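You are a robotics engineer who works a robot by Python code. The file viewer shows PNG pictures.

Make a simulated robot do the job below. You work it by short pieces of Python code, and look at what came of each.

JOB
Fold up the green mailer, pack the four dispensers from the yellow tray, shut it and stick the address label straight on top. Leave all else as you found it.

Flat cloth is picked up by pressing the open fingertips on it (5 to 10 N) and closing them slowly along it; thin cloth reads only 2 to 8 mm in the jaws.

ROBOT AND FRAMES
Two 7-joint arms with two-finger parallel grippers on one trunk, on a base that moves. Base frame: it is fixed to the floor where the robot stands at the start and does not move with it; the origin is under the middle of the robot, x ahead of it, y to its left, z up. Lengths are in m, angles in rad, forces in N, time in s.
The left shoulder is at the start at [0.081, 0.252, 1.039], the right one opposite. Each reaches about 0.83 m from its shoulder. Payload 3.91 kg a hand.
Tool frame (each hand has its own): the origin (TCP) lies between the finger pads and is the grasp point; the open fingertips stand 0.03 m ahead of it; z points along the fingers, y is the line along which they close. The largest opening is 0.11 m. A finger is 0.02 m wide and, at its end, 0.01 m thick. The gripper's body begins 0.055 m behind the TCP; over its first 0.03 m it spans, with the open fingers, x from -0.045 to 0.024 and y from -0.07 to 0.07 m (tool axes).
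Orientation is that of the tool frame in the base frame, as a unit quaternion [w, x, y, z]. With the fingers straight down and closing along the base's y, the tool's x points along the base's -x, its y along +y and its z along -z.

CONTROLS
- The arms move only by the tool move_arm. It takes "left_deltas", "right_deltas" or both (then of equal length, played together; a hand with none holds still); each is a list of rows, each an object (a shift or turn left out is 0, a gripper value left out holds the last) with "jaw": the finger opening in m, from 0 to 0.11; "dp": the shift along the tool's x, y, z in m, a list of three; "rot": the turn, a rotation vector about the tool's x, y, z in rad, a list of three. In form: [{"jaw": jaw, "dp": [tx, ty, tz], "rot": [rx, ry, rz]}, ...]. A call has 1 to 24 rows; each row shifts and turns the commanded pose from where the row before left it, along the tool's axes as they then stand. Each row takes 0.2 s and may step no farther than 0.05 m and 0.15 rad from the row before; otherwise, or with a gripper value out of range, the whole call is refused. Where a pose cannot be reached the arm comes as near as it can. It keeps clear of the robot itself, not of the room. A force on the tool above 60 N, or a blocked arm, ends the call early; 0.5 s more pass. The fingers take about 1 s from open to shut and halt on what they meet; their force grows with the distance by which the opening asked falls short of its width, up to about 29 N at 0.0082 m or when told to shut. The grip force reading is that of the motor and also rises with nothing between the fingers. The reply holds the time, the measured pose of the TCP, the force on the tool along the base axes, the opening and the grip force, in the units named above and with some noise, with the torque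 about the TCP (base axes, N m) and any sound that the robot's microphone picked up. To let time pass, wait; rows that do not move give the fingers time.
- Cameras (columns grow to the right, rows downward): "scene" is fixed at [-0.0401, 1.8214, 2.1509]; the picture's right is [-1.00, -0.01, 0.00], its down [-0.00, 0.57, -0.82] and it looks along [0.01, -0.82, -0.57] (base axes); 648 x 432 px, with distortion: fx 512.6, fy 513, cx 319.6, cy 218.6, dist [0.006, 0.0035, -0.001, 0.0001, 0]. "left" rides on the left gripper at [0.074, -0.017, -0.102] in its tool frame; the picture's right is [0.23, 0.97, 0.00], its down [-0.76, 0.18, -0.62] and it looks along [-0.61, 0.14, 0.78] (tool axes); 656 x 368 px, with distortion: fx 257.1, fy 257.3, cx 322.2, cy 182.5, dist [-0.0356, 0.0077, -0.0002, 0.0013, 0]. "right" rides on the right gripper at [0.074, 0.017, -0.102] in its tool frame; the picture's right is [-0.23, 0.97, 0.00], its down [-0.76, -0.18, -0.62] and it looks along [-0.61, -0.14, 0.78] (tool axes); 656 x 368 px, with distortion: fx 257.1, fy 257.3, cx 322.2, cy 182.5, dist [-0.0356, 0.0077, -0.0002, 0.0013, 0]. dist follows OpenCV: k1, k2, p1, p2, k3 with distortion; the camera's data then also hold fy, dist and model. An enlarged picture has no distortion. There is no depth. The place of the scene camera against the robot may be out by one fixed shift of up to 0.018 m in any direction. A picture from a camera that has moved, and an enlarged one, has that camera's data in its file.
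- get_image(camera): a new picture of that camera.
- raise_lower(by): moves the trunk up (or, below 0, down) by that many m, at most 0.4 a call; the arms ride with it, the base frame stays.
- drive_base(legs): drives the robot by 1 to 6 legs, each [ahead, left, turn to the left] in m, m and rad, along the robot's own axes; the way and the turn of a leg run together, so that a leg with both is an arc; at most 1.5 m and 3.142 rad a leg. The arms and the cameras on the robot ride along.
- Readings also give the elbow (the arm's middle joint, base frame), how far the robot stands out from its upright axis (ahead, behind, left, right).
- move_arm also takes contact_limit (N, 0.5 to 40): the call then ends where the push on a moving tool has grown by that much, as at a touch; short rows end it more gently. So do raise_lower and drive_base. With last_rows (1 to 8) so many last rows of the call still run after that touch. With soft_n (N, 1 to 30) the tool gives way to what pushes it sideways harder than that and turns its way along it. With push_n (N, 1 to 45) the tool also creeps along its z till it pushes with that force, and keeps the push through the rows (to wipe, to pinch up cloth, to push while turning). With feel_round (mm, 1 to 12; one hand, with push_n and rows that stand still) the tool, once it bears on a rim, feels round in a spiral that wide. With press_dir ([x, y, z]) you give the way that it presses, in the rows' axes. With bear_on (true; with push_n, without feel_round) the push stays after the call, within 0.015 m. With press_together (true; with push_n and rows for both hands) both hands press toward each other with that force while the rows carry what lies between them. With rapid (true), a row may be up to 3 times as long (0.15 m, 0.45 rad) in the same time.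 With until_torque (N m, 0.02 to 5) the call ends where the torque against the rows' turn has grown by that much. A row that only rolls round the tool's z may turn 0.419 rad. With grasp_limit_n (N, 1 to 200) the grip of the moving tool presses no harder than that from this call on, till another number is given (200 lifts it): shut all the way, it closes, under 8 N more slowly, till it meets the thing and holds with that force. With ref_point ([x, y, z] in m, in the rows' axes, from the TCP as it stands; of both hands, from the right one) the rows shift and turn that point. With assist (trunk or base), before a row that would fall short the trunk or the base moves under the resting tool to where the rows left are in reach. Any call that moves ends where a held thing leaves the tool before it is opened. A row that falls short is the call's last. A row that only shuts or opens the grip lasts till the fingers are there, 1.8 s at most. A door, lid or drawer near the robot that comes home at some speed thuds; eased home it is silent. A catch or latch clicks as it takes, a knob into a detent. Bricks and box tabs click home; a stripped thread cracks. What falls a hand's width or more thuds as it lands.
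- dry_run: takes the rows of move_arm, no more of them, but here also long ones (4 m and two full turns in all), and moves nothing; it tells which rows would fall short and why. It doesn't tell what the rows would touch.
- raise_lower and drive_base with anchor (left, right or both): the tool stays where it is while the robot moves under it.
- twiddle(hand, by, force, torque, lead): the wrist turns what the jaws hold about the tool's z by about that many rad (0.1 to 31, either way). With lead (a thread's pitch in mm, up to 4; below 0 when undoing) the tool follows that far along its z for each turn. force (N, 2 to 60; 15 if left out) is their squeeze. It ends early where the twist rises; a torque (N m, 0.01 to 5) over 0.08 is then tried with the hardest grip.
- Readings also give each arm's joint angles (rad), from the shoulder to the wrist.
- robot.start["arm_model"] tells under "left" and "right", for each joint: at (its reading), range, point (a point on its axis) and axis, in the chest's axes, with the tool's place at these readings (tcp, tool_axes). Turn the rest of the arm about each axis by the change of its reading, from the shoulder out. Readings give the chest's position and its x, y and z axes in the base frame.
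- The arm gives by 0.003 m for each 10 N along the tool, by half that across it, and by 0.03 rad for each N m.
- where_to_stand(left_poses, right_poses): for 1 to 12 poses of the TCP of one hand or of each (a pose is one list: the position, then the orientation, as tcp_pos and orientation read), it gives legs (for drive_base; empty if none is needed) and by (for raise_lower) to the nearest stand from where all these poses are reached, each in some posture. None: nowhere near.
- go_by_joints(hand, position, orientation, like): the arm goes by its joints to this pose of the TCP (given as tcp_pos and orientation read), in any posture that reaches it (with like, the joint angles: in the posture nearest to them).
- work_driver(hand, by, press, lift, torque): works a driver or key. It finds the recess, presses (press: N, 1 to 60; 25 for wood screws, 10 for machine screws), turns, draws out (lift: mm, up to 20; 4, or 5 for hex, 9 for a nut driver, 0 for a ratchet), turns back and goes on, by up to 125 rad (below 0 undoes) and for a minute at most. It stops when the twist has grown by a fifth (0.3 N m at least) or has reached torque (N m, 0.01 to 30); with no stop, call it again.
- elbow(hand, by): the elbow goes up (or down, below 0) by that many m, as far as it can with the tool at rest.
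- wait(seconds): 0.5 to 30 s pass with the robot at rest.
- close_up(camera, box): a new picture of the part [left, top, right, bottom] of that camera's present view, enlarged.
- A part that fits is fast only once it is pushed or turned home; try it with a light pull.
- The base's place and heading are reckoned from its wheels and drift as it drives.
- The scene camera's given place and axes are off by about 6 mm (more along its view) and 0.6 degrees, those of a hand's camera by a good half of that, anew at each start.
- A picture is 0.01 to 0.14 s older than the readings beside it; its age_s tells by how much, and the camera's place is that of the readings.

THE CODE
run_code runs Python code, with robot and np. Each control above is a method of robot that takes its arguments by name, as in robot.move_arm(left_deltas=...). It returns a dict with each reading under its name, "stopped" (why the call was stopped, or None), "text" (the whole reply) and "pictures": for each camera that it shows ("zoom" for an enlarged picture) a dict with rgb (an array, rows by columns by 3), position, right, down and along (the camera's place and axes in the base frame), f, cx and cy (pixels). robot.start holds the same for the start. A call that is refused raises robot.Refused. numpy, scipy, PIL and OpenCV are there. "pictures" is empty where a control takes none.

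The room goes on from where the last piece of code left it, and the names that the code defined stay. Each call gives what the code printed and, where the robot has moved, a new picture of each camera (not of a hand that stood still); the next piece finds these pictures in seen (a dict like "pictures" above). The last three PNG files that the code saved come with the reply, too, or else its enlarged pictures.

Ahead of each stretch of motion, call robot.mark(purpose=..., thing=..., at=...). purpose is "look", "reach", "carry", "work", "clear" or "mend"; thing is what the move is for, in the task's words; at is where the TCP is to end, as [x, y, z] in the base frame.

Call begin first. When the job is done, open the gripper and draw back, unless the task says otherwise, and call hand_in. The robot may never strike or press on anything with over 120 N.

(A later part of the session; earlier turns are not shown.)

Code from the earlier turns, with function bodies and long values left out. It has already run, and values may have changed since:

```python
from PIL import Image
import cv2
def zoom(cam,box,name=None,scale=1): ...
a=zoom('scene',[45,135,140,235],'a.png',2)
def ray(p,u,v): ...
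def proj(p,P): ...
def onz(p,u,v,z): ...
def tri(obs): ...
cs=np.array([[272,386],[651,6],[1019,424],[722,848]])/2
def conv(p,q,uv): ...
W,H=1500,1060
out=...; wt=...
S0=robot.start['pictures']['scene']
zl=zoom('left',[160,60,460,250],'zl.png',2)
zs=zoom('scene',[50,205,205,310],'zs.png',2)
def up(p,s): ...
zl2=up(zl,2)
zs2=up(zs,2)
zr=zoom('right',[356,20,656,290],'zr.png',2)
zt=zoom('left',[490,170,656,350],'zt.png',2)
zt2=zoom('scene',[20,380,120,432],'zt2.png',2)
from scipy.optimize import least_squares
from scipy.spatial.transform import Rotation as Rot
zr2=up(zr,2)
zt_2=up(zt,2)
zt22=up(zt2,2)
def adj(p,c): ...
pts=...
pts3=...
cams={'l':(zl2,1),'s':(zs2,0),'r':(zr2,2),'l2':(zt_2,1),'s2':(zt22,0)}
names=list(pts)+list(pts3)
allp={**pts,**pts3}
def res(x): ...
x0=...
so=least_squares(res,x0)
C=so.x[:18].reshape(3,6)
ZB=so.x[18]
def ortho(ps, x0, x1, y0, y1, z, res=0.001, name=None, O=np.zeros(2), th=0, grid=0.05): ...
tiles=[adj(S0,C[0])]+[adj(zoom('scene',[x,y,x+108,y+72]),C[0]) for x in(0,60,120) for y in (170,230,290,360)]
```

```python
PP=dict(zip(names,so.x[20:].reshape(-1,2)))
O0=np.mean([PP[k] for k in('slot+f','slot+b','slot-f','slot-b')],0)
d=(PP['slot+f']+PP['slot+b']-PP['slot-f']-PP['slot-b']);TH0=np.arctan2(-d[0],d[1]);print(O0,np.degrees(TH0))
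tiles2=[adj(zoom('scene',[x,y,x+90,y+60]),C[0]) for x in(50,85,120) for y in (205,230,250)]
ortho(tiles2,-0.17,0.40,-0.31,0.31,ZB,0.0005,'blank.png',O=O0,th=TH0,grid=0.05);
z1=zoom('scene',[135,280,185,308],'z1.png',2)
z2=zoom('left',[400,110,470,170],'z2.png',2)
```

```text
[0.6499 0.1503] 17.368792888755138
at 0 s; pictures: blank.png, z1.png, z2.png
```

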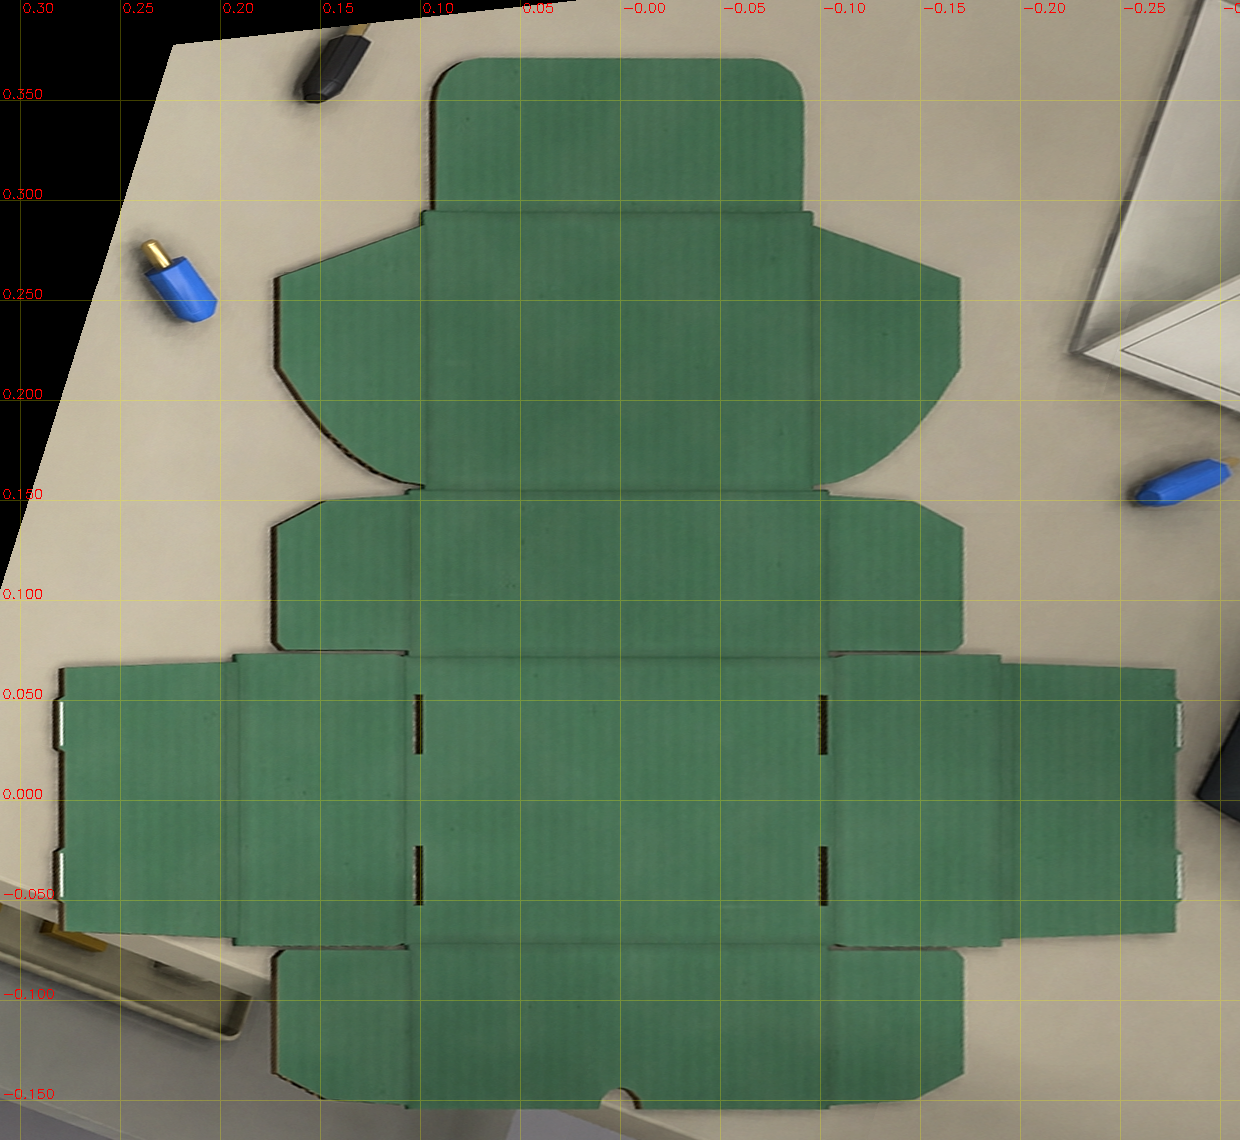

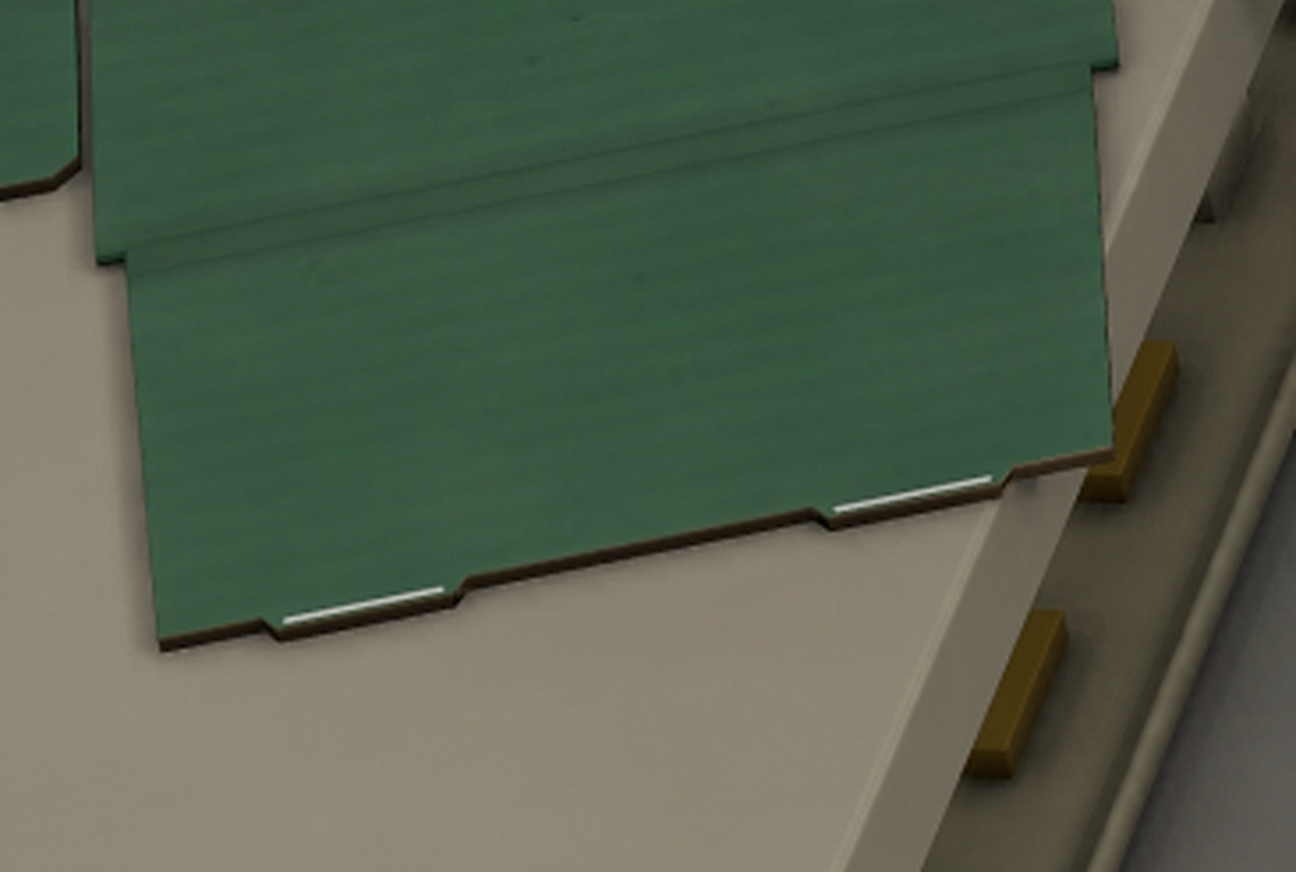

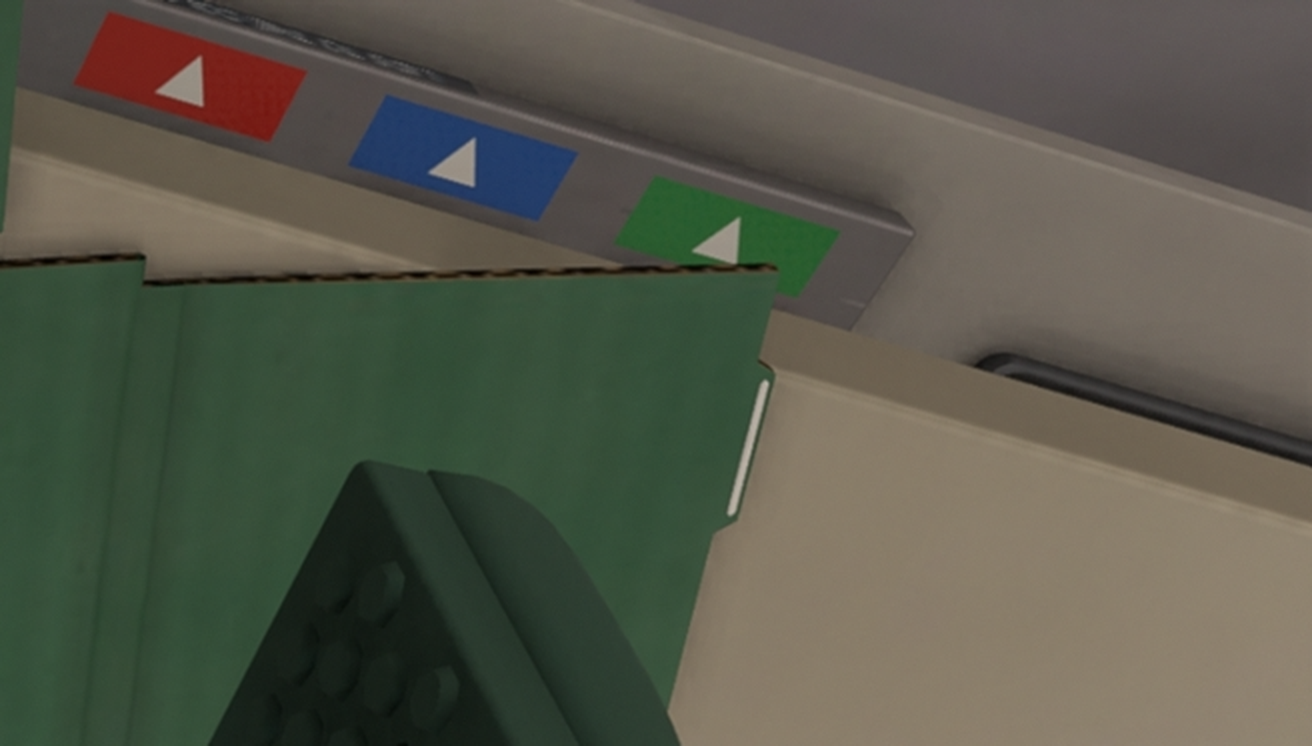

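```python
g1=zoom('scene',[150,95,330,260],'g1.png',2)
g2=zoom('scene',[140,90,420,400],'g2.png',2)
g3=zoom('left',[0,0,656,368],'g3.png',2)
print([m for m in dir(robot) if not m.startswith('_')])
```

```text
['Refused', 'start']
at 0 s; pictures: g1.png, g2.png, g3.png
```

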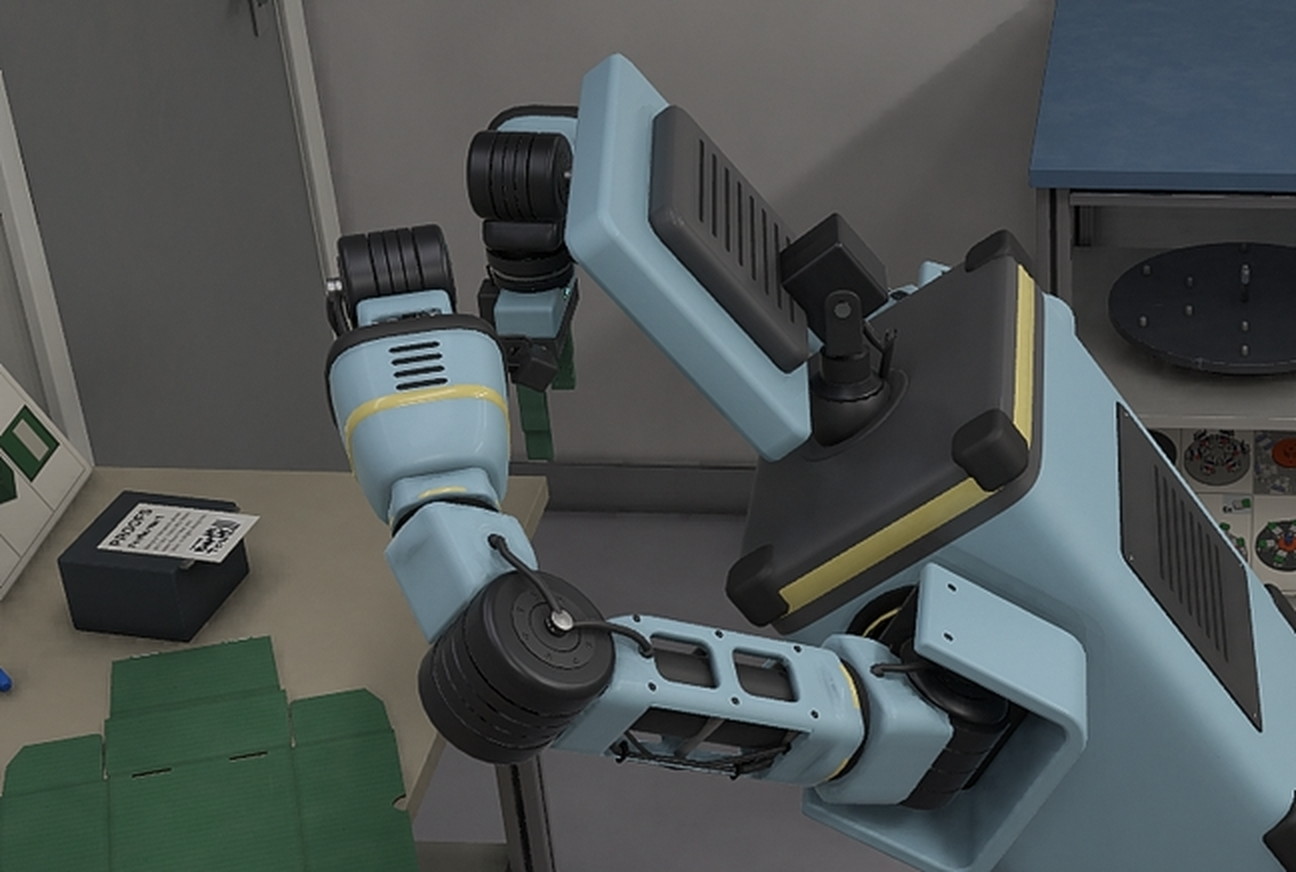

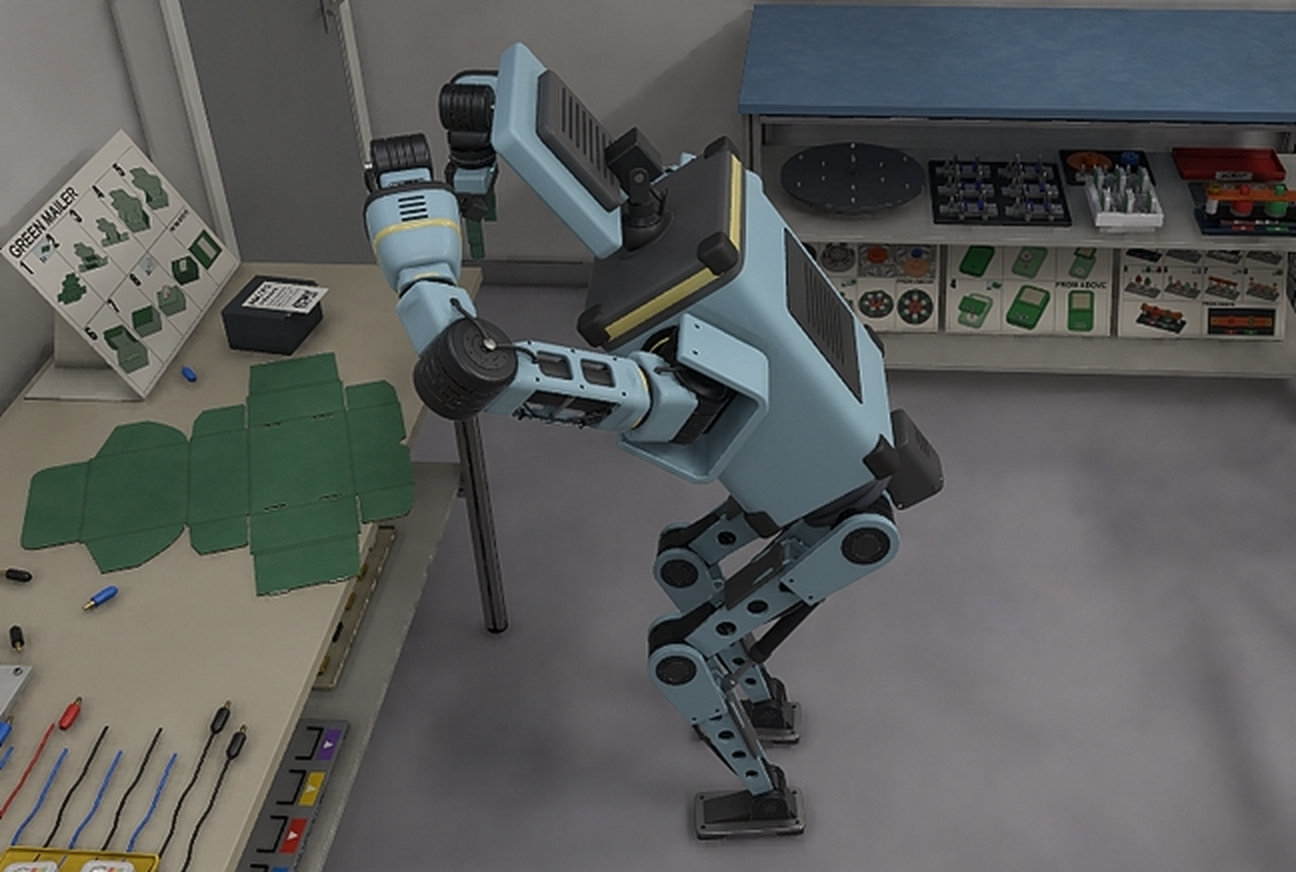

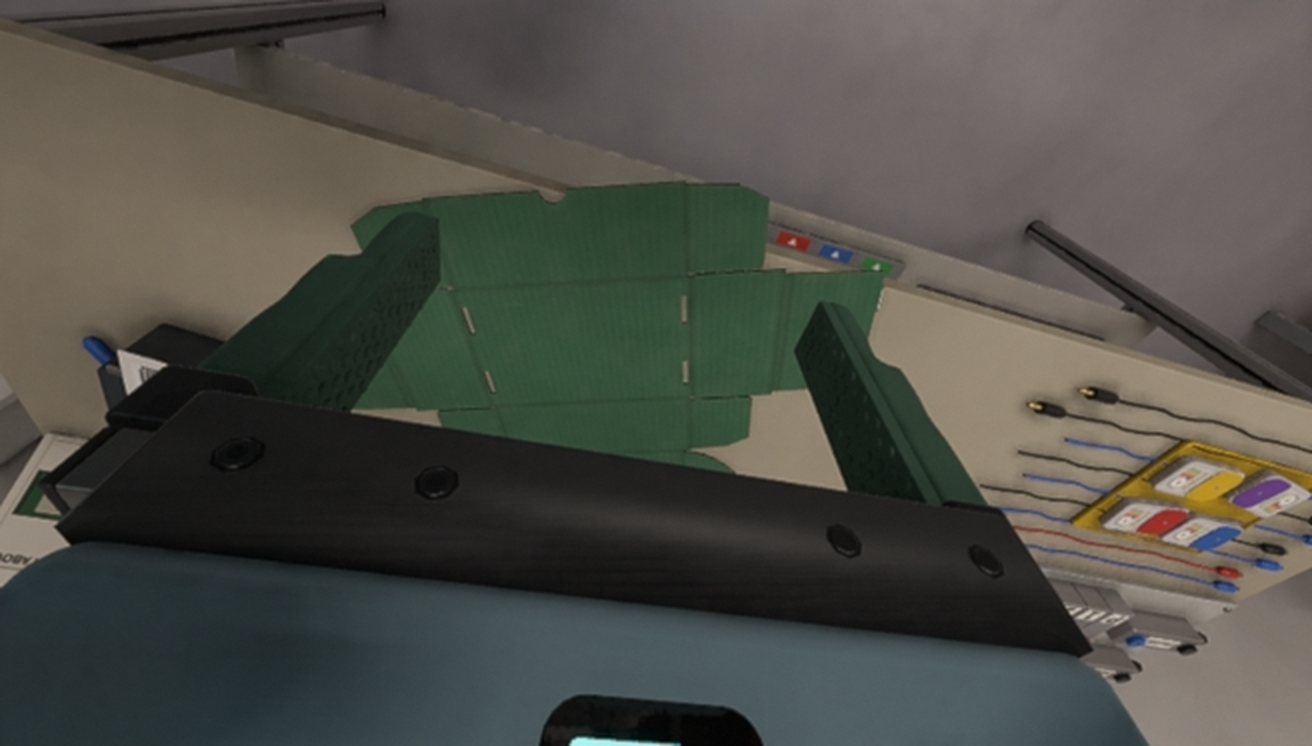

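```python
def q2R(q): return Rot.from_quat([q[1],q[2],q[3],q[0]]).as_matrix()
def R2q(R):
    x,y,z,w=Rot.from_matrix(R).as_quat(); return [float(w),float(x),float(y),float(z)]
st=robot.start
def toolray(p,uv,hand,st):
    R=q2R(st[hand+'_orientation']);t=np.array(st[hand+'_tcp_pos'])
    return R.T@(p['position']-t),R.T@ray(p,*uv)
def hit(p,uv,hand,ax,val):
    o,d=toolray(p,uv,hand,st);return o+d*(val-o[ax])/d[ax]
for uv in[(1052,345),(1000,443),(1106,724),(1260,740)]:print('pad+',hit(zl2,uv,'left',1,0.055))
for uv in[(285,180),(289,305),(110,562)]:print('pad-',hit(zl2,uv,'left',1,-0.055))
for uv in[(1075,348),(1103,354),(1125,380),(1160,455),(1185,470),(1213,480),(1270,580),(1310,630)]:print('side+',hit(zl2,uv,'left',0,0.010))
for uv in[(655,250),(690,242),(715,255),(752,298),(800,305),(860,365),(975,475)]:print('sideR+',hit(zr2,uv,'right',0,0.010))
AM=st['arm_model']
def fk(hand,q,chest=None):
    m=AM[hand];R=np.eye(3);t=np.zeros(3);pts=[]
    for i in range(7):
        p=np.array(m['point'][i]);a=np.array(m['axis'][i]);a=a/np.linalg.norm(a)
        pts.append(R@p+t)
        Ri=Rot.from_rotvec(a*(q[i]-m['at'][i])).as_matrix()
        t=t+R@(p-Ri@p);R=R@Ri
    P=R@np.array(m['tcp'])+t;Rt=R@np.array(m['tool_axes']).T
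    if chest is not None:
        c,A=chest;P=c+A@P;Rt=A@Rt;pts=[c+A@x for x in pts]
    return P,Rt,np.array(pts)
def chest_of(r):return np.array(r['chest position']),np.array(r['chest axes']).T
for h in('left','right'):
    P,Rt,pp=fk(h,st[h+'_joint angles'],chest_of(st));print(P,Rt,pp)
    print(fk(h,np.zeros(7))[2],fk(h,np.zeros(7))[:2])
```

```text
pad+ [0.0042 0.055  0.0367]
pad+ [-0.0162  0.055   0.037 ]
pad+ [-0.0172  0.055  -0.0224]
pad+ [ 0.0038  0.055  -0.0402]
pad- [ 0.0189 -0.055   0.0074]
pad- [ 0.0026 -0.055   0.0073]
pad- [ 0.0035 -0.055  -0.0397]
side+ [0.01   0.0526 0.0254]
side+ [0.01   0.0571 0.0254]
side+ [0.01   0.0583 0.0186]
side+ [0.01   0.0565 0.0001]
side+ [ 0.01    0.059  -0.0023]
side+ [ 0.01    0.0625 -0.0034]
side+ [ 0.01    0.0614 -0.0218]
side+ [ 0.01    0.0625 -0.0292]
sideR+ [0.01   0.0542 0.0266]
sideR+ [0.01   0.0609 0.0268]
sideR+ [0.01   0.0628 0.0194]
sideR+ [0.01   0.0623 0.002 ]
sideR+ [ 0.01    0.0676 -0.0029]
sideR+ [ 0.01    0.0673 -0.0208]
sideR+ [ 0.01    0.0674 -0.0441]
[0.4266 0.1665 1.1538] [[-1.     -0.0013 -0.0019]
 [-0.0012  1.     -0.0005]
 [ 0.0019 -0.0006 -1.    ]] [[0.0794 0.1819 1.0376]
 [0.0794 0.2519 1.0376]
 [0.1487 0.3087 1.0814]
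 [0.3212 0.4174 1.1981]
 [0.37   0.3468 1.2547]
 [0.4268 0.1666 1.3438]
 [0.4268 0.1666 1.2887]]
[[ 0.02    0.182   0.    ]
 [ 0.02    0.252   0.    ]
 [ 0.02    0.252  -0.0998]
 [ 0.0499  0.252  -0.3328]
 [ 0.0199  0.252  -0.4311]
 [ 0.0199  0.252  -0.6399]
 [ 0.0199  0.252  -0.695 ]] (array([ 0.02  ,  0.252 , -0.8299]), array([[-1.    ,  0.0001, -0.    ],
       [ 0.0002,  1.    , -0.    ],
       [ 0.    , -0.0001, -1.    ]]))
[ 0.4037 -0.1509  1.0898] [[-1.      0.0009  0.0001]
 [ 0.0009  1.     -0.0007]
 [-0.0001 -0.0006 -1.    ]] [[ 0.0794 -0.1821  1.0376]
 [ 0.0794 -0.2521  1.0376]
 [ 0.1576 -0.3089  1.0624]
 [ 0.3514 -0.4191  1.1365]
 [ 0.3857 -0.339   1.1908]
 [ 0.4037 -0.1507  1.2797]
 [ 0.4037 -0.1507  1.2247]]
[[ 0.02   -0.182   0.    ]
 [ 0.02   -0.252   0.    ]
 [ 0.0201 -0.252  -0.0998]
 [ 0.05   -0.252  -0.3328]
 [ 0.02   -0.252  -0.4311]
 [ 0.0201 -0.2519 -0.64  ]
 [ 0.02   -0.2519 -0.6951]] (array([ 0.02 , -0.252, -0.83 ]), array([[-1.    ,  0.    ,  0.0001],
       [ 0.    ,  1.    , -0.0003],
       [-0.0001, -0.0002, -1.    ]]))
at 0 s; pictures: none, as the robot has not moved
```

```python
fl=[zoom('left',b) for b in([150,80,250,160],[380,125,480,205])]
fr=[zoom('right',b) for b in([176,125,276,205],[400,80,500,160])]
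Image.fromarray(np.clip(np.vstack([np.hstack([p['rgb'] for p in fl]),np.hstack([p['rgb'] for p in fr])])*2.2,0,255).astype('uint8')).save('ft.png')
gl=zoom('left',[0,0,656,368]);gr=zoom('right',[0,0,656,368])
Image.fromarray(np.clip(cv2.resize(gl['rgb'],None,fx=2,fy=2,interpolation=cv2.INTER_CUBIC)*2.5,0,255).astype('uint8')).save('gl.png')
Image.fromarray(np.clip(cv2.resize(gr['rgb'],None,fx=2,fy=2,interpolation=cv2.INTER_CUBIC)*2.5,0,255).astype('uint8')).save('gr.png')
for h,p in(('left',gl),('right',gr)):
    R=q2R(st[h+'_orientation']);t=np.array(st[h+'_tcp_pos'])
    print(R.T@(p['position']-t),R.T@p['right'],R.T@p['down'],R.T@p['along'],p['f'],p['cx'],p['cy'])
```

```text
[ 0.0719 -0.0186 -0.102 ] [ 0.2265  0.974  -0.0036] [-0.7614  0.1747 -0.6243] [-0.6074  0.1441  0.7811] 246.5 324.0 184.7
[ 0.0735  0.0146 -0.1017] [-0.2288  0.9735 -0.0022] [-0.7611 -0.1802 -0.6231] [-0.607  -0.1408  0.7821] 246.5 324.0 184.7
at 0 s; pictures: ft.png, gl.png, gr.png
```

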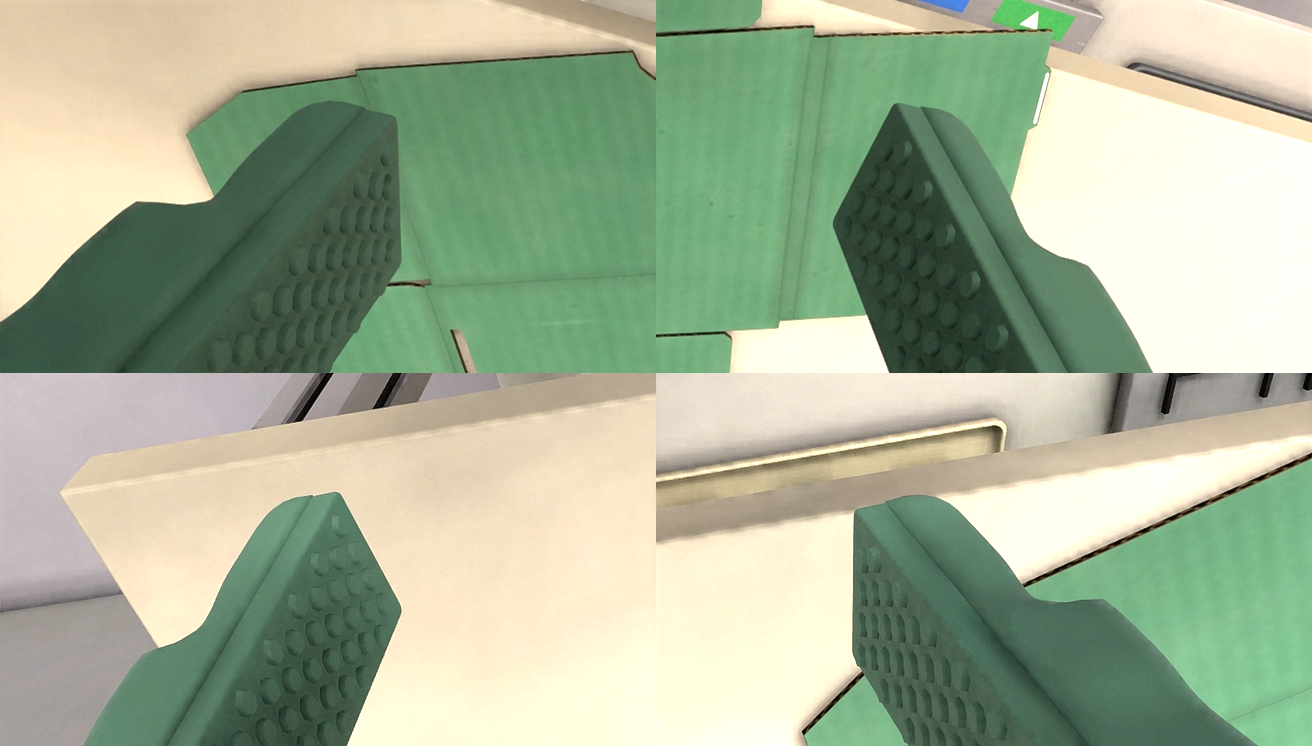

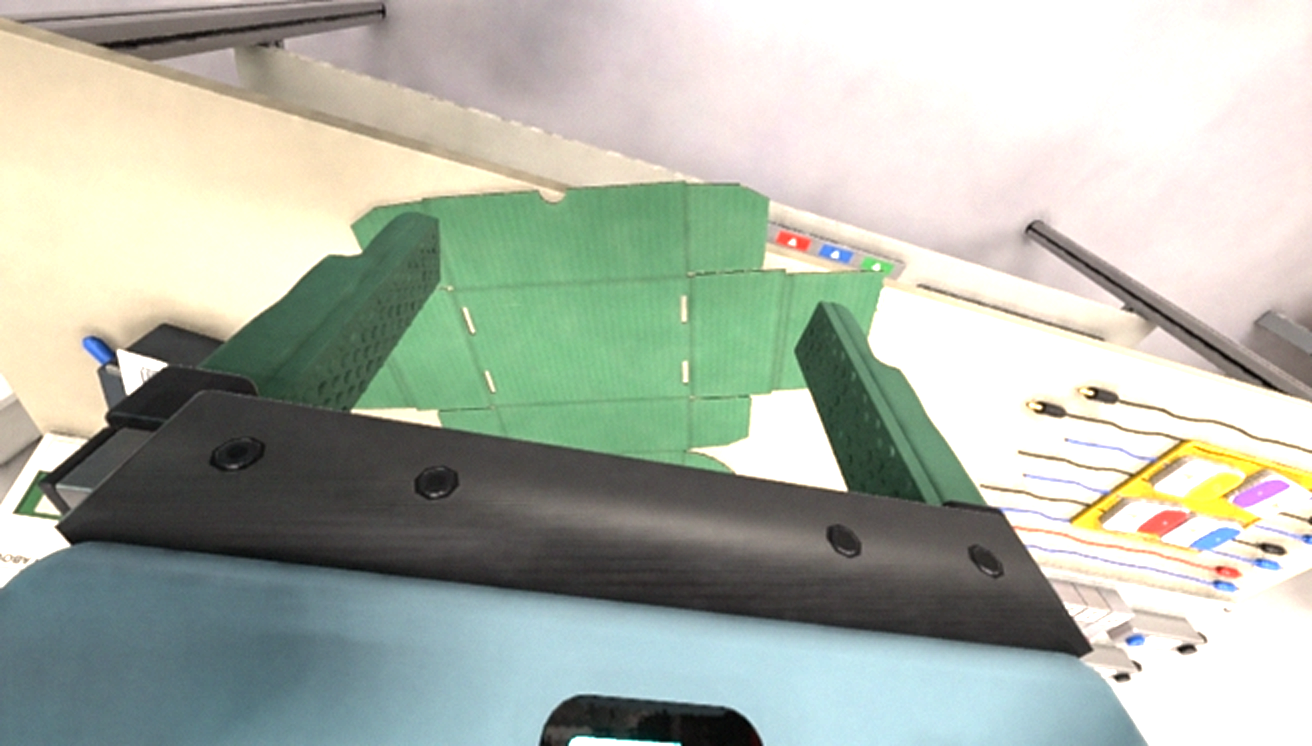

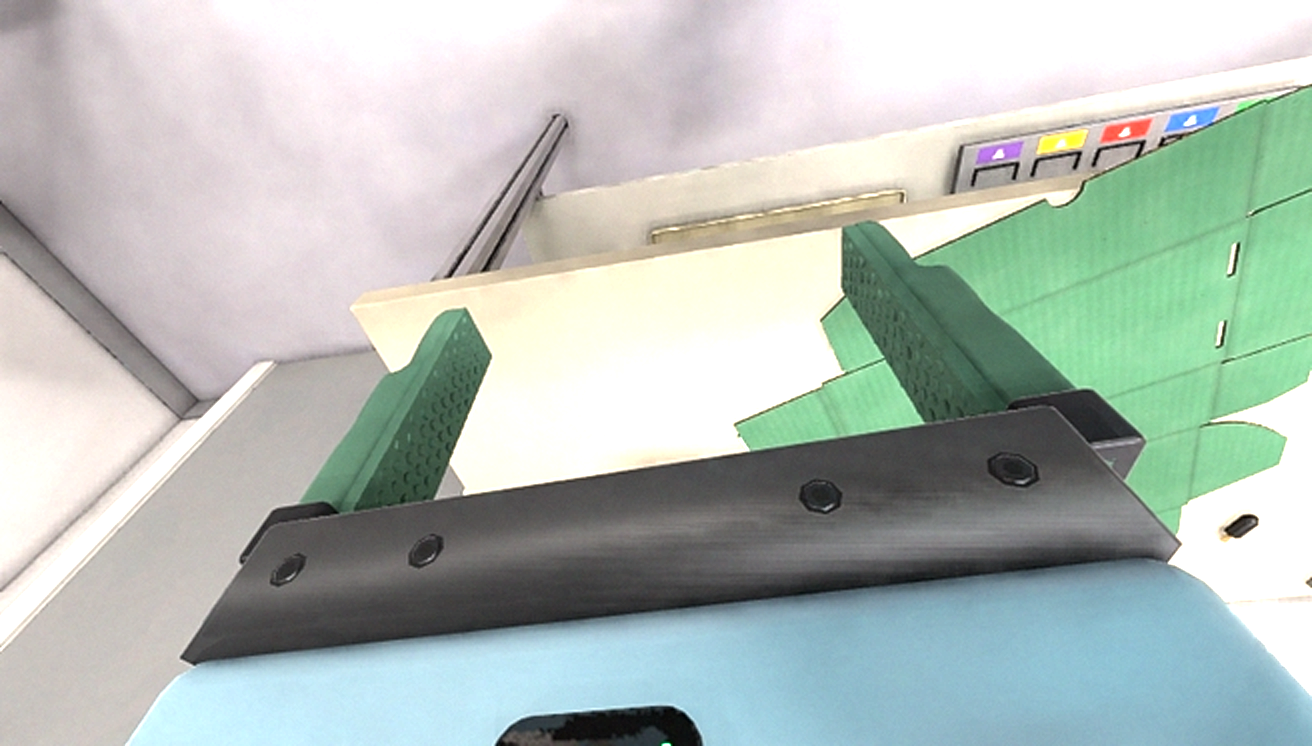

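```python
def to_tool(p,hand,st):
    R=q2R(st[hand+'_orientation']);t=np.array(st[hand+'_tcp_pos']);q=dict(p)
    q['position']=R.T@(p['position']-t)
    for k in('right','down','along'):q[k]=R.T@p[k]
    return q
TL=lambda p:to_tool(p,'left',st);TR=lambda p:to_tool(p,'right',st)
gl2=TL(up(gl,2));gr2=TR(up(gr,2))
# name, side(y sign), cam, uv
obs=[('t1',-1,0,TL(fl[0]),(397,114)),('t2',-1,0,TL(fl[0]),(401,264)),('t1',1,0,TL(fl[1]),(895-656,101)),('t2',1,0,TL(fl[1]),(832-656,224)),
('t1',-1,1,TR(fr[0]),(340,490-373)),('t2',-1,1,TR(fr[0]),(403,610-373)),('t1',1,1,TR(fr[1]),(855-656,508-373)),('t2',1,1,TR(fr[1]),(852-656,652-373)),
('s1',-1,0,gl2,(237,453)),('s2',-1,0,gl2,(436,482)),('s2',1,0,gl2,(844,540)),('s1',1,0,gl2,(986,560)),
('s1',-1,1,gr2,(287,569)),('s2',-1,1,gr2,(425,550)),('s2',1,1,gr2,(820,496)),('s1',1,1,gr2,(1013,469)),
('c',-1,0,gl2,(55,527)),('c',1,0,gl2,(1092,652)),('c',-1,1,gr2,(179,657)),('c',1,1,gr2,(1181,545))]
def rs(x):
    c=x[:12].reshape(2,6);w,zt_,yt=x[12:15];G={'t1':[w,yt,zt_],'t2':[-w,yt,zt_],'s1':x[15:18],'s2':x[18:21],'c':x[21:24]};r=[]
    for n,s,j,p,uv in obs:
        P=np.array(G[n])*[1,s,1];r+=list((proj(adj(p,c[j]),P)[0]-uv)/(2 if n[0]=='t' else 1))
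    for j in(0,1):r+=list(c[j,:3]/0.004)+list(c[j,3:]/0.006)
    r+=[(yt-0.0551)/0.0003,(zt_-0.03)/0.002,(w-0.01)/0.002]
    return np.array(r)
s2=least_squares(rs,np.r_[np.zeros(12),0.01,0.03,0.055,0.02,0.05,-0.06,0.02,0.025,-0.06,0.02,0.06,-0.08])
print(s2.x[:12].reshape(2,6),s2.x[12:],np.sqrt(np.mean(s2.fun**2)));print(np.sqrt(np.diag(np.linalg.inv(s2.jac.T@s2.jac))))
print(s2.fun.round(1))
for i in range(3):
    r=robot.get_image(camera='left');print(r['text'],r['pictures']['left']['position'],r['pictures']['left']['along'],[k for k in r])
```

```text
[[-0.0002  0.0067  0.0024  0.0064 -0.0006 -0.0037]
 [-0.0007  0.0021  0.0022  0.0045  0.0015  0.0009]] [ 0.0096  0.0289  0.0552  0.023   0.0456 -0.0641  0.0229  0.0251 -0.0641  0.0225  0.0544 -0.0743] 0.4991843987447722
[0.0007 0.0003 0.0017 0.0015 0.0042 0.0021 0.0007 0.0005 0.0017 0.0018 0.0042 0.0025 0.0001 0.0017 0.0003 0.0007 0.0006 0.0017 0.0009 0.0004 0.0018
 0.0007 0.0006 0.0017]
[-0.1  0.4  0.1 -0.3 -0.2  0.2 -0.4 -0.6 -0.7 -0.2  0.  -0.6 -0.3 -0.2  0.5  1.1  0.  -0.3  0.  -0.3 -0.4  0.6 -0.2  0.9 -0.1 -0.1 -0.3  0.1 -0.
 -0.4 -0.1 -0.3  0.1  0.3  0.7 -1.   0.6  0.4  0.1  0.1 -0.   1.7  0.6  1.1 -0.1 -0.6 -0.2  0.5  0.5  0.7  0.3  0.1  0.2 -0.6 -0.2]
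taken [0.3557 0.1487 1.2565] [ 0.6071  0.1422 -0.7817] ['stopped', 'text', 'taken', 'pictures']
taken [0.3557 0.1487 1.2565] [ 0.6071  0.1422 -0.7817] ['stopped', 'text', 'taken', 'pictures']
taken [0.3557 0.1487 1.2565] [ 0.6071  0.1422 -0.7817] ['stopped', 'text', 'taken', 'pictures']
at 0 s; pictures: none, as the robot has not moved
```

```python
CC={'left':s2.x[:6].copy(),'right':s2.x[6:12].copy()}
CAMT={}
for h,p in(('left',gl),('right',gr)):
    q=adj(to_tool(p,h,st),CC[h]);CAMT[h]={k:q[k] for k in('position','right','down','along')}
def hc(p,hand,r):
    R=q2R(r[hand+'_orientation']);t=np.array(r[hand+'_tcp_pos']);q=dict(p)
    q['position']=t+R@CAMT[hand]['position']
    for k in('right','down','along'):q[k]=R@CAMT[hand][k]
    return q
cams={'l':(hc(zl2,'left',st),1),'s':(zs2,0),'r':(hc(zr2,'right',st),2),'l2':(hc(zt_2,'left',st),1),'s2':(zt22,0)}
def res(x):
    c=x[:18].reshape(3,6);z=x[18];z2=x[19];P=x[20:].reshape(-1,2);r=[]
    for i,n in enumerate(names):
        for k,uv in allp[n].items():
            p,j=cams[k]
            r+=list((proj(adj(p,c[j]),[*P[i],z if n in pts else z2])[0]-uv)/1.2)
    r+=list(c[0,:3]/0.010)+list(c[0,3:]/0.008)
    for j in(1,2): r+=list(c[j,:3]/0.001)+list(c[j,3:]/0.004)
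    return np.array(r)
so=least_squares(res,so.x);C=so.x[:18].reshape(3,6);print(C,so.x[18:20],np.sqrt(np.mean(so.fun**2)));ZB=so.x[18]
PP=dict(zip(names,so.x[20:].reshape(-1,2)))
O0=np.mean([PP[k] for k in('slot+f','slot+b','slot-f','slot-b')],0)
d=(PP['slot+f']+PP['slot+b']-PP['slot-f']-PP['slot-b']);TH0=np.arctan2(-d[0],d[1]);print(O0,np.degrees(TH0),np.linalg.norm(d)/2)
BX=dict(O=np.array([*O0,ZB]),th=TH0)   # origin on the upper face of the bottom panel
D=np.radians
def Rx(a):return Rot.from_rotvec([D(a),0,0]).as_matrix()
def Ry(a):return Rot.from_rotvec([0,D(a),0]).as_matrix()
def Rz(a):return Rot.from_rotvec([0,0,D(a)]).as_matrix()
RD=np.diag([-1.,1,-1])
def RB():return Rz(np.degrees(BX['th']))
def B(u,v,z):return BX['O']+RB()@np.array([u,v,z])
def iB(P):return RB().T@(np.array(P)-BX['O'])
def pose(p,Rl,off=(0,0,0.03),jaw=None):
    R=RB()@Rl;return (B(*p)-R@np.array(off),R,jaw)
def p7(ps):return [float(x) for x in ps[0]]+R2q(ps[1])
RLu=Rz(-90)@RD
hold=pose((-0.005,-0.06,0),RD)
fw0=pose((-0.154,0.085,-0.015),Ry(-25)@RLu,(0,-0.04,0.03))
fw1=pose((-0.04,0.085,0.06),RLu,(0,-0.015,0.03))
lid0=pose((0.283,0.11,0),Rz(19.6)@Ry(3)@RLu,(0,0.055,0.03))
print(fw0,lid0)
print(robot.where_to_stand(left_poses=[p7(fw0),p7(fw1)],right_poses=[p7(hold)])['text'])
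print(robot.where_to_stand(left_poses=[p7(lid0)],right_poses=[p7(hold)])['text'])
print(robot.where_to_stand(left_poses=[p7(fw0),p7(fw1),p7(lid0)],right_poses=[p7(hold)])['text'])
```

```text
[[ 0.0071  0.0013  0.0083 -0.0074 -0.0052 -0.0039]
 [-0.     -0.0002 -0.0002  0.0003 -0.0026  0.0006]
 [-0.      0.0002  0.0001  0.0001 -0.0027  0.0026]] [0.861  0.8757] 0.7641230101535048
[0.6511 0.1545] 17.43198202087778 0.20457148377325066
(array([0.5012, 0.1966, 0.8901]), array([[-0.2996,  0.8647,  0.4032],
       [ 0.9541,  0.2715,  0.1266],
       [-0.    ,  0.4226, -0.9063]]), None) (array([0.8455, 0.3121, 0.8939]), array([[-0.6023,  0.7972, -0.0418],
       [ 0.7983,  0.6014, -0.0315],
       [ 0.    , -0.0523, -0.9986]]), None)
legs: [[0.15, 0.15, 0.0]]
by: 0.0
legs: [[0.3, 0.0, 0.0]]
by: 0.0
legs: [[0.225, 0.225, 0.0], [0.0, 0.0, -0.262]]
by: 0.1
at 0 s; pictures: scene
```

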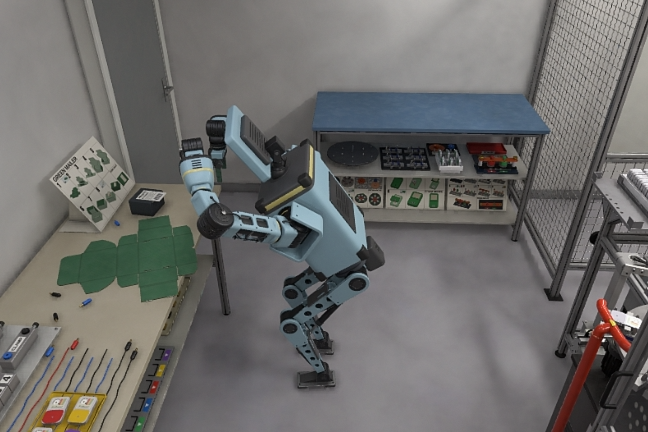

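```python
robot.mark(purpose='reach',thing='green mailer',at=[0.4276,0.167,1.1544])
r=robot.raise_lower(by=0.1,anchor='both');print(r['text'])
LAST=r
for h in('left','right'):
    p=robot.get_image(camera=h)['pictures'][h];q=to_tool(p,h,r);print(q['position'],q['along'])
    print(fk(h,r[h+'_joint angles'],chest_of(r))[0])
```

```text
time_s: 2.1
left_tcp_pos: [0.4276, 0.1666, 1.154]
left_orientation: [-0.001, -0.001, 1.0, -0.002]
left_wrist_force: [1.4, -0.3, -0.5]
left_ft_torque: [-0.03, -0.02, 0.02]
left_finger_gap: 0.1102
left_gripper_force: 0.1
left_joint angles: [2.489, 0.684, -1.473, 1.869, 2.026, -1.817, 1.262]
left_elbow: [0.3135, 0.4394, 1.2548]
right_tcp_pos: [0.4046, -0.1503, 1.0905]
right_orientation: [-0.001, 0.0, 1.0, -0.001]
right_wrist_force: [-0.5, 0.1, 0.0]
right_ft_torque: [0.02, 0.0, 0.01]
right_finger_gap: 0.1104
right_gripper_force: 0.0
right_joint angles: [2.21, 0.674, -1.29, 2.047, -1.267, 1.847, -1.707]
right_elbow: [0.3331, -0.4359, 1.1898]
trunk travel left (down, up): [-0.4, 0.114]
robot x, y, heading: [-0.0009, -0.004, 0.002]
stands out: [0.475, 0.292, 0.505, 0.507]
chest position: [0.0468, -0.0004, 1.1442]
chest axes: [[0.8906, 0.0, -0.4547], [0.0, 1.0, 0.0], [0.4547, 0.0, 0.8906]]
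[ 0.0719 -0.0176 -0.102 ] [-0.607   0.1429  0.7816]
[0.4288 0.1662 1.1553]
[ 0.0741  0.0161 -0.1011] [-0.6084 -0.1398  0.7813]
[ 0.4055 -0.1512  1.0917]
at 2 s; pictures: scene
```

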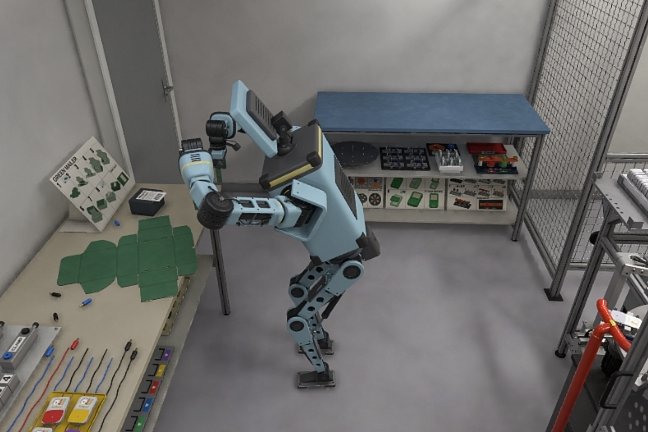

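```python
LIM=np.array(AM['left']['range'])
def fkJ(hand,q,chest):
    m=AM[hand];R=np.eye(3);t=np.zeros(3);pts=[];ax=[]
    for i in range(7):
        p=np.array(m['point'][i]);a=np.array(m['axis'][i]);a=a/np.linalg.norm(a)
        pts.append(R@p+t);ax.append(R@a)
        Ri=cv2.Rodrigues(a*(q[i]-m['at'][i]))[0]
        t=t+R@(p-Ri@p);R=R@Ri
    c,A=chest
    P=c+A@(R@np.array(m['tcp'])+t);Rt=A@R@np.array(m['tool_axes']).T
    pts=np.array(pts)@A.T+c;ax=np.array(ax)@A.T
    J=np.vstack([np.cross(ax,P-pts).T,ax.T]);return P,Rt,pts,J
def ik(hand,P,R,q0,chest,n=80,k0=0.03):
    q=np.array(q0,float);lim=np.array(AM[hand]['range']);mid=lim.mean(1);half=(lim[:,1]-lim[:,0])/2
    for it in range(n):
        p,r,pts,J=fkJ(hand,q,chest)
        e=np.r_[P-p,0.3*Rot.from_matrix(R@r.T).as_rotvec()];J=J.copy();J[3:]*=0.3
        Ji=J.T@np.linalg.inv(J@J.T+1e-4*np.eye(6))
        g=-((q-mid)/half)**5*(k0*5 if it<n-15 else 0)
        dq=Ji@e+(np.eye(7)-Ji@J)@g
        dq*=min(1,0.3/np.abs(dq).max());q=np.clip(q+dq,lim[:,0],lim[:,1])
    p,r,pts,J=fkJ(hand,q,chest)
    return q,np.linalg.norm(P-p)+0.3*np.linalg.norm(Rot.from_matrix(R@r.T).as_rotvec()),pts,np.minimum(q-lim[:,0],lim[:,1]-q)
def chest_at(x,y,hd,r):
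    c,A=chest_of(r);x0,y0,h0=r['robot x, y, heading'];Rr=Rz(hd-np.degrees(h0))
    return np.array([x,y,0])+Rr@(c-np.array([x0,y0,0])),Rr@A
Lk={'fw0':fw0,'fw1':fw1,'lid0':lid0,
'lid45':pose((0.22,0.11,0.12),Rx(-25)@RLu,(0,0.03,0.03)),
'lid90':pose((0.08,0.09,0.13),Rx(-60)@RLu,(0,0.015,0.03)),
'over':pose((0.045,0.09,0.06),Rx(-75)@RLu,(0,0.015,0.03)),
'ear':pose((-0.085,0.16,0.05),Rx(-70)@RLu),
'sw0':pose((0,0.28,0),RLu),
'sw1':pose((0,0.14,0.15),Rz(45)@RLu),
'roll':pose((0,0.08,0.04),RD)}
RRu=Rz(90)@RD
Rk={'hold':hold,'ear':pose((0.085,-0.16,0.05),Rx(50)@RRu),'earf':pose((-0.085,-0.16,0.05),Rx(50)@RRu),'sw0':pose((0,-0.28,0),RRu),'roll':pose((0,-0.08,0.04),RD)}
def evalstand(x,y,hd,sets):
    ch=chest_at(x,y,hd,LAST);print('stand',x,y,hd)
    for h,K in sets:
        q=LAST[h+'_joint angles']
        for n,ps in K.items():
            q,e,pts,m=ik(h,ps[0],ps[1],q,ch)
            print('  ',h[0],n.ljust(6),'err %.3f'%e,'reach %.3f'%np.linalg.norm(pts[5]-pts[1]),'m %.2f j%d'%(m.min(),m.argmin()+1),q.round(2),'elb',pts[3].round(2),'wr(chest)',(ch[1].T@(pts[5]-ch[0])).round(2))
evalstand(0.21,0.12,-8,[('left',Lk),('right',Rk)])
evalstand(0.24,0.10,0,[('left',Lk),('right',Rk)])
print(robot.where_to_stand(left_poses=[p7(p) for p in Lk.values()],right_poses=[p7(p) for p in Rk.values()])['text'])
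```

```text
stand 0.21 0.12 -8
   l fw0    err 0.046 reach 0.256 m 0.00 j4 [ 2.22  0.2  -2.03  2.51  1.17 -1.62  1.29] elb [0.64 0.36 1.18] wr(chest) [0.2  0.07 0.  ]
   l fw1    err 0.000 reach 0.321 m 0.23 j4 [ 2.12  0.77 -1.63  2.29  1.61 -1.53  0.38] elb [0.6  0.54 1.15] wr(chest) [0.29 0.16 0.14]
   l lid0   err 0.000 reach 0.547 m 0.49 j6 [ 1.93  0.68 -1.54  1.29  1.55 -1.52 -0.17] elb [0.61 0.51 1.11] wr(chest) [0.53 0.28 0.2 ]
   l lid45  err 0.000 reach 0.465 m 0.62 j6 [ 1.9   1.03 -1.25  1.71  1.72 -1.39 -0.45] elb [0.54 0.6  1.12] wr(chest) [0.4  0.36 0.25]
   l lid90  err 0.000 reach 0.329 m 0.26 j4 [ 1.37  1.41 -0.97  2.26  1.93 -0.61 -0.56] elb [0.43 0.68 1.1 ] wr(chest) [0.31 0.37 0.11]
   l over   err 0.000 reach 0.331 m 0.27 j4 [ 0.29  1.05 -0.11  2.25  1.92 -0.61 -0.97] elb [0.35 0.65 0.96] wr(chest) [ 0.33  0.38 -0.02]
   l ear    err 0.038 reach 0.256 m 0.00 j4 [-0.31  0.64  0.47  2.51  1.75 -0.99 -1.  ] elb [0.18 0.59 0.93] wr(chest) [ 0.21  0.4  -0.08]
   l sw0    err 0.000 reach 0.268 m 0.04 j4 [-0.06  1.84  0.21  2.47  1.45 -1.18 -0.1 ] elb [0.43 0.67 1.2 ] wr(chest) [0.26 0.35 0.06]
   l sw1    err 0.000 reach 0.322 m 0.23 j4 [-0.31  2.26  1.01  2.28  2.   -1.34  0.87] elb [0.52 0.58 1.29] wr(chest) [0.25 0.22 0.22]
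   l roll   err 0.000 reach 0.343 m 0.11 j2 [-0.67  2.46  1.03  2.2   1.7  -1.18  1.85] elb [0.59 0.52 1.24] wr(chest) [0.32 0.17 0.14]
   r hold   err 0.000 reach 0.486 m 0.52 j2 [ 2.04  0.12 -1.73  1.61 -1.58  1.41 -2.1 ] elb [ 0.57 -0.19  1.13] wr(chest) [0.39 0.04 0.13]
   r ear    err 0.453 reach 0.596 m 0.00 j7 [ 1.56  0.16 -0.71  0.96 -1.55  1.71 -3.  ] elb [ 0.54 -0.21  1.  ] wr(chest) [ 0.58 -0.17  0.19]
   r earf   err 0.344 reach 0.439 m 0.00 j7 [ 1.08  0.4  -0.4   1.83 -1.55  1.86 -3.  ] elb [ 0.42 -0.28  0.89] wr(chest) [ 0.44 -0.24  0.12]
   r sw0    err 0.345 reach 0.498 m 0.00 j7 [ 2.04  0.55 -1.72  1.56 -1.58  1.42 -3.  ] elb [ 0.52 -0.32  1.13] wr(chest) [ 0.48 -0.16  0.17]
   r roll   err 0.000 reach 0.485 m 0.56 j6 [ 2.12  0.17 -1.7   1.62 -1.5   1.45 -2.14] elb [ 0.57 -0.21  1.16] wr(chest) [0.38 0.02 0.17]
stand 0.24 0.1 0
   l fw0    err 0.056 reach 0.256 m 0.00 j4 [ 2.23  0.11 -2.02  2.51  1.15 -1.61  1.27] elb [0.64 0.36 1.18] wr(chest) [ 0.18  0.05 -0.01]
   l fw1    err 0.000 reach 0.322 m 0.23 j4 [ 2.13  0.66 -1.65  2.28  1.61 -1.51  0.35] elb [0.59 0.54 1.16] wr(chest) [0.28 0.13 0.14]
   l lid0   err 0.000 reach 0.551 m 0.49 j6 [ 1.94  0.54 -1.56  1.27  1.55 -1.52 -0.2 ] elb [0.61 0.5  1.11] wr(chest) [0.53 0.22 0.2 ]
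   l lid45  err 0.000 reach 0.470 m 0.61 j6 [ 1.93  0.89 -1.27  1.69  1.72 -1.4  -0.48] elb [0.54 0.6  1.12] wr(chest) [0.41 0.3  0.25]
   l lid90  err 0.000 reach 0.336 m 0.28 j4 [ 1.35  1.25 -0.91  2.23  1.89 -0.73 -0.55] elb [0.42 0.66 1.07] wr(chest) [0.32 0.34 0.12]
   l over   err 0.000 reach 0.338 m 0.29 j4 [ 0.5   1.02 -0.31  2.22  1.92 -0.68 -0.98] elb [0.34 0.63 0.95] wr(chest) [ 0.34  0.35 -0.01]
   l ear    err 0.021 reach 0.256 m 0.00 j4 [-0.25  0.8   0.35  2.51  1.81 -0.94 -1.03] elb [0.18 0.6  0.95] wr(chest) [ 0.23  0.38 -0.07]
   l sw0    err 0.000 reach 0.275 m 0.06 j4 [-0.25  2.    0.37  2.45  1.48 -1.08 -0.13] elb [0.43 0.65 1.23] wr(chest) [0.28 0.32 0.07]
   l sw1    err 0.000 reach 0.325 m 0.22 j2 [-0.39  2.35  1.12  2.27  2.   -1.34  0.84] elb [0.51 0.57 1.29] wr(chest) [0.25 0.19 0.22]
   l roll   err 0.000 reach 0.345 m 0.01 j2 [-0.73  2.55  1.12  2.2   1.69 -1.2   1.83] elb [0.58 0.52 1.23] wr(chest) [0.31 0.13 0.13]
   r hold   err 0.000 reach 0.438 m 0.60 j6 [ 2.05  0.26 -1.74  1.83 -1.61  1.41 -1.88] elb [ 0.63 -0.21  1.13] wr(chest) [ 0.36 -0.01  0.11]
   r ear    err 0.385 reach 0.532 m 0.00 j7 [ 1.35  0.37 -0.58  1.38 -1.55  1.69 -3.  ] elb [ 0.56 -0.25  0.95] wr(chest) [ 0.52 -0.24  0.17]
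   r earf   err 0.305 reach 0.374 m 0.00 j7 [ 0.86  0.48 -0.22  2.09 -1.54  1.85 -3.  ] elb [ 0.45 -0.3   0.87] wr(chest) [ 0.38 -0.29  0.09]
   r sw0    err 0.285 reach 0.434 m 0.00 j7 [ 2.09  0.78 -1.8   1.85 -1.59  1.38 -3.  ] elb [ 0.56 -0.36  1.14] wr(chest) [ 0.43 -0.21  0.15]
   r roll   err 0.000 reach 0.434 m 0.56 j6 [ 2.13  0.32 -1.71  1.85 -1.52  1.44 -1.93] elb [ 0.63 -0.22  1.16] wr(chest) [ 0.36 -0.02  0.16]
legs: [[0.3, 0.075, 0.0]]
by: 0.1
at 2 s; pictures: scene
```

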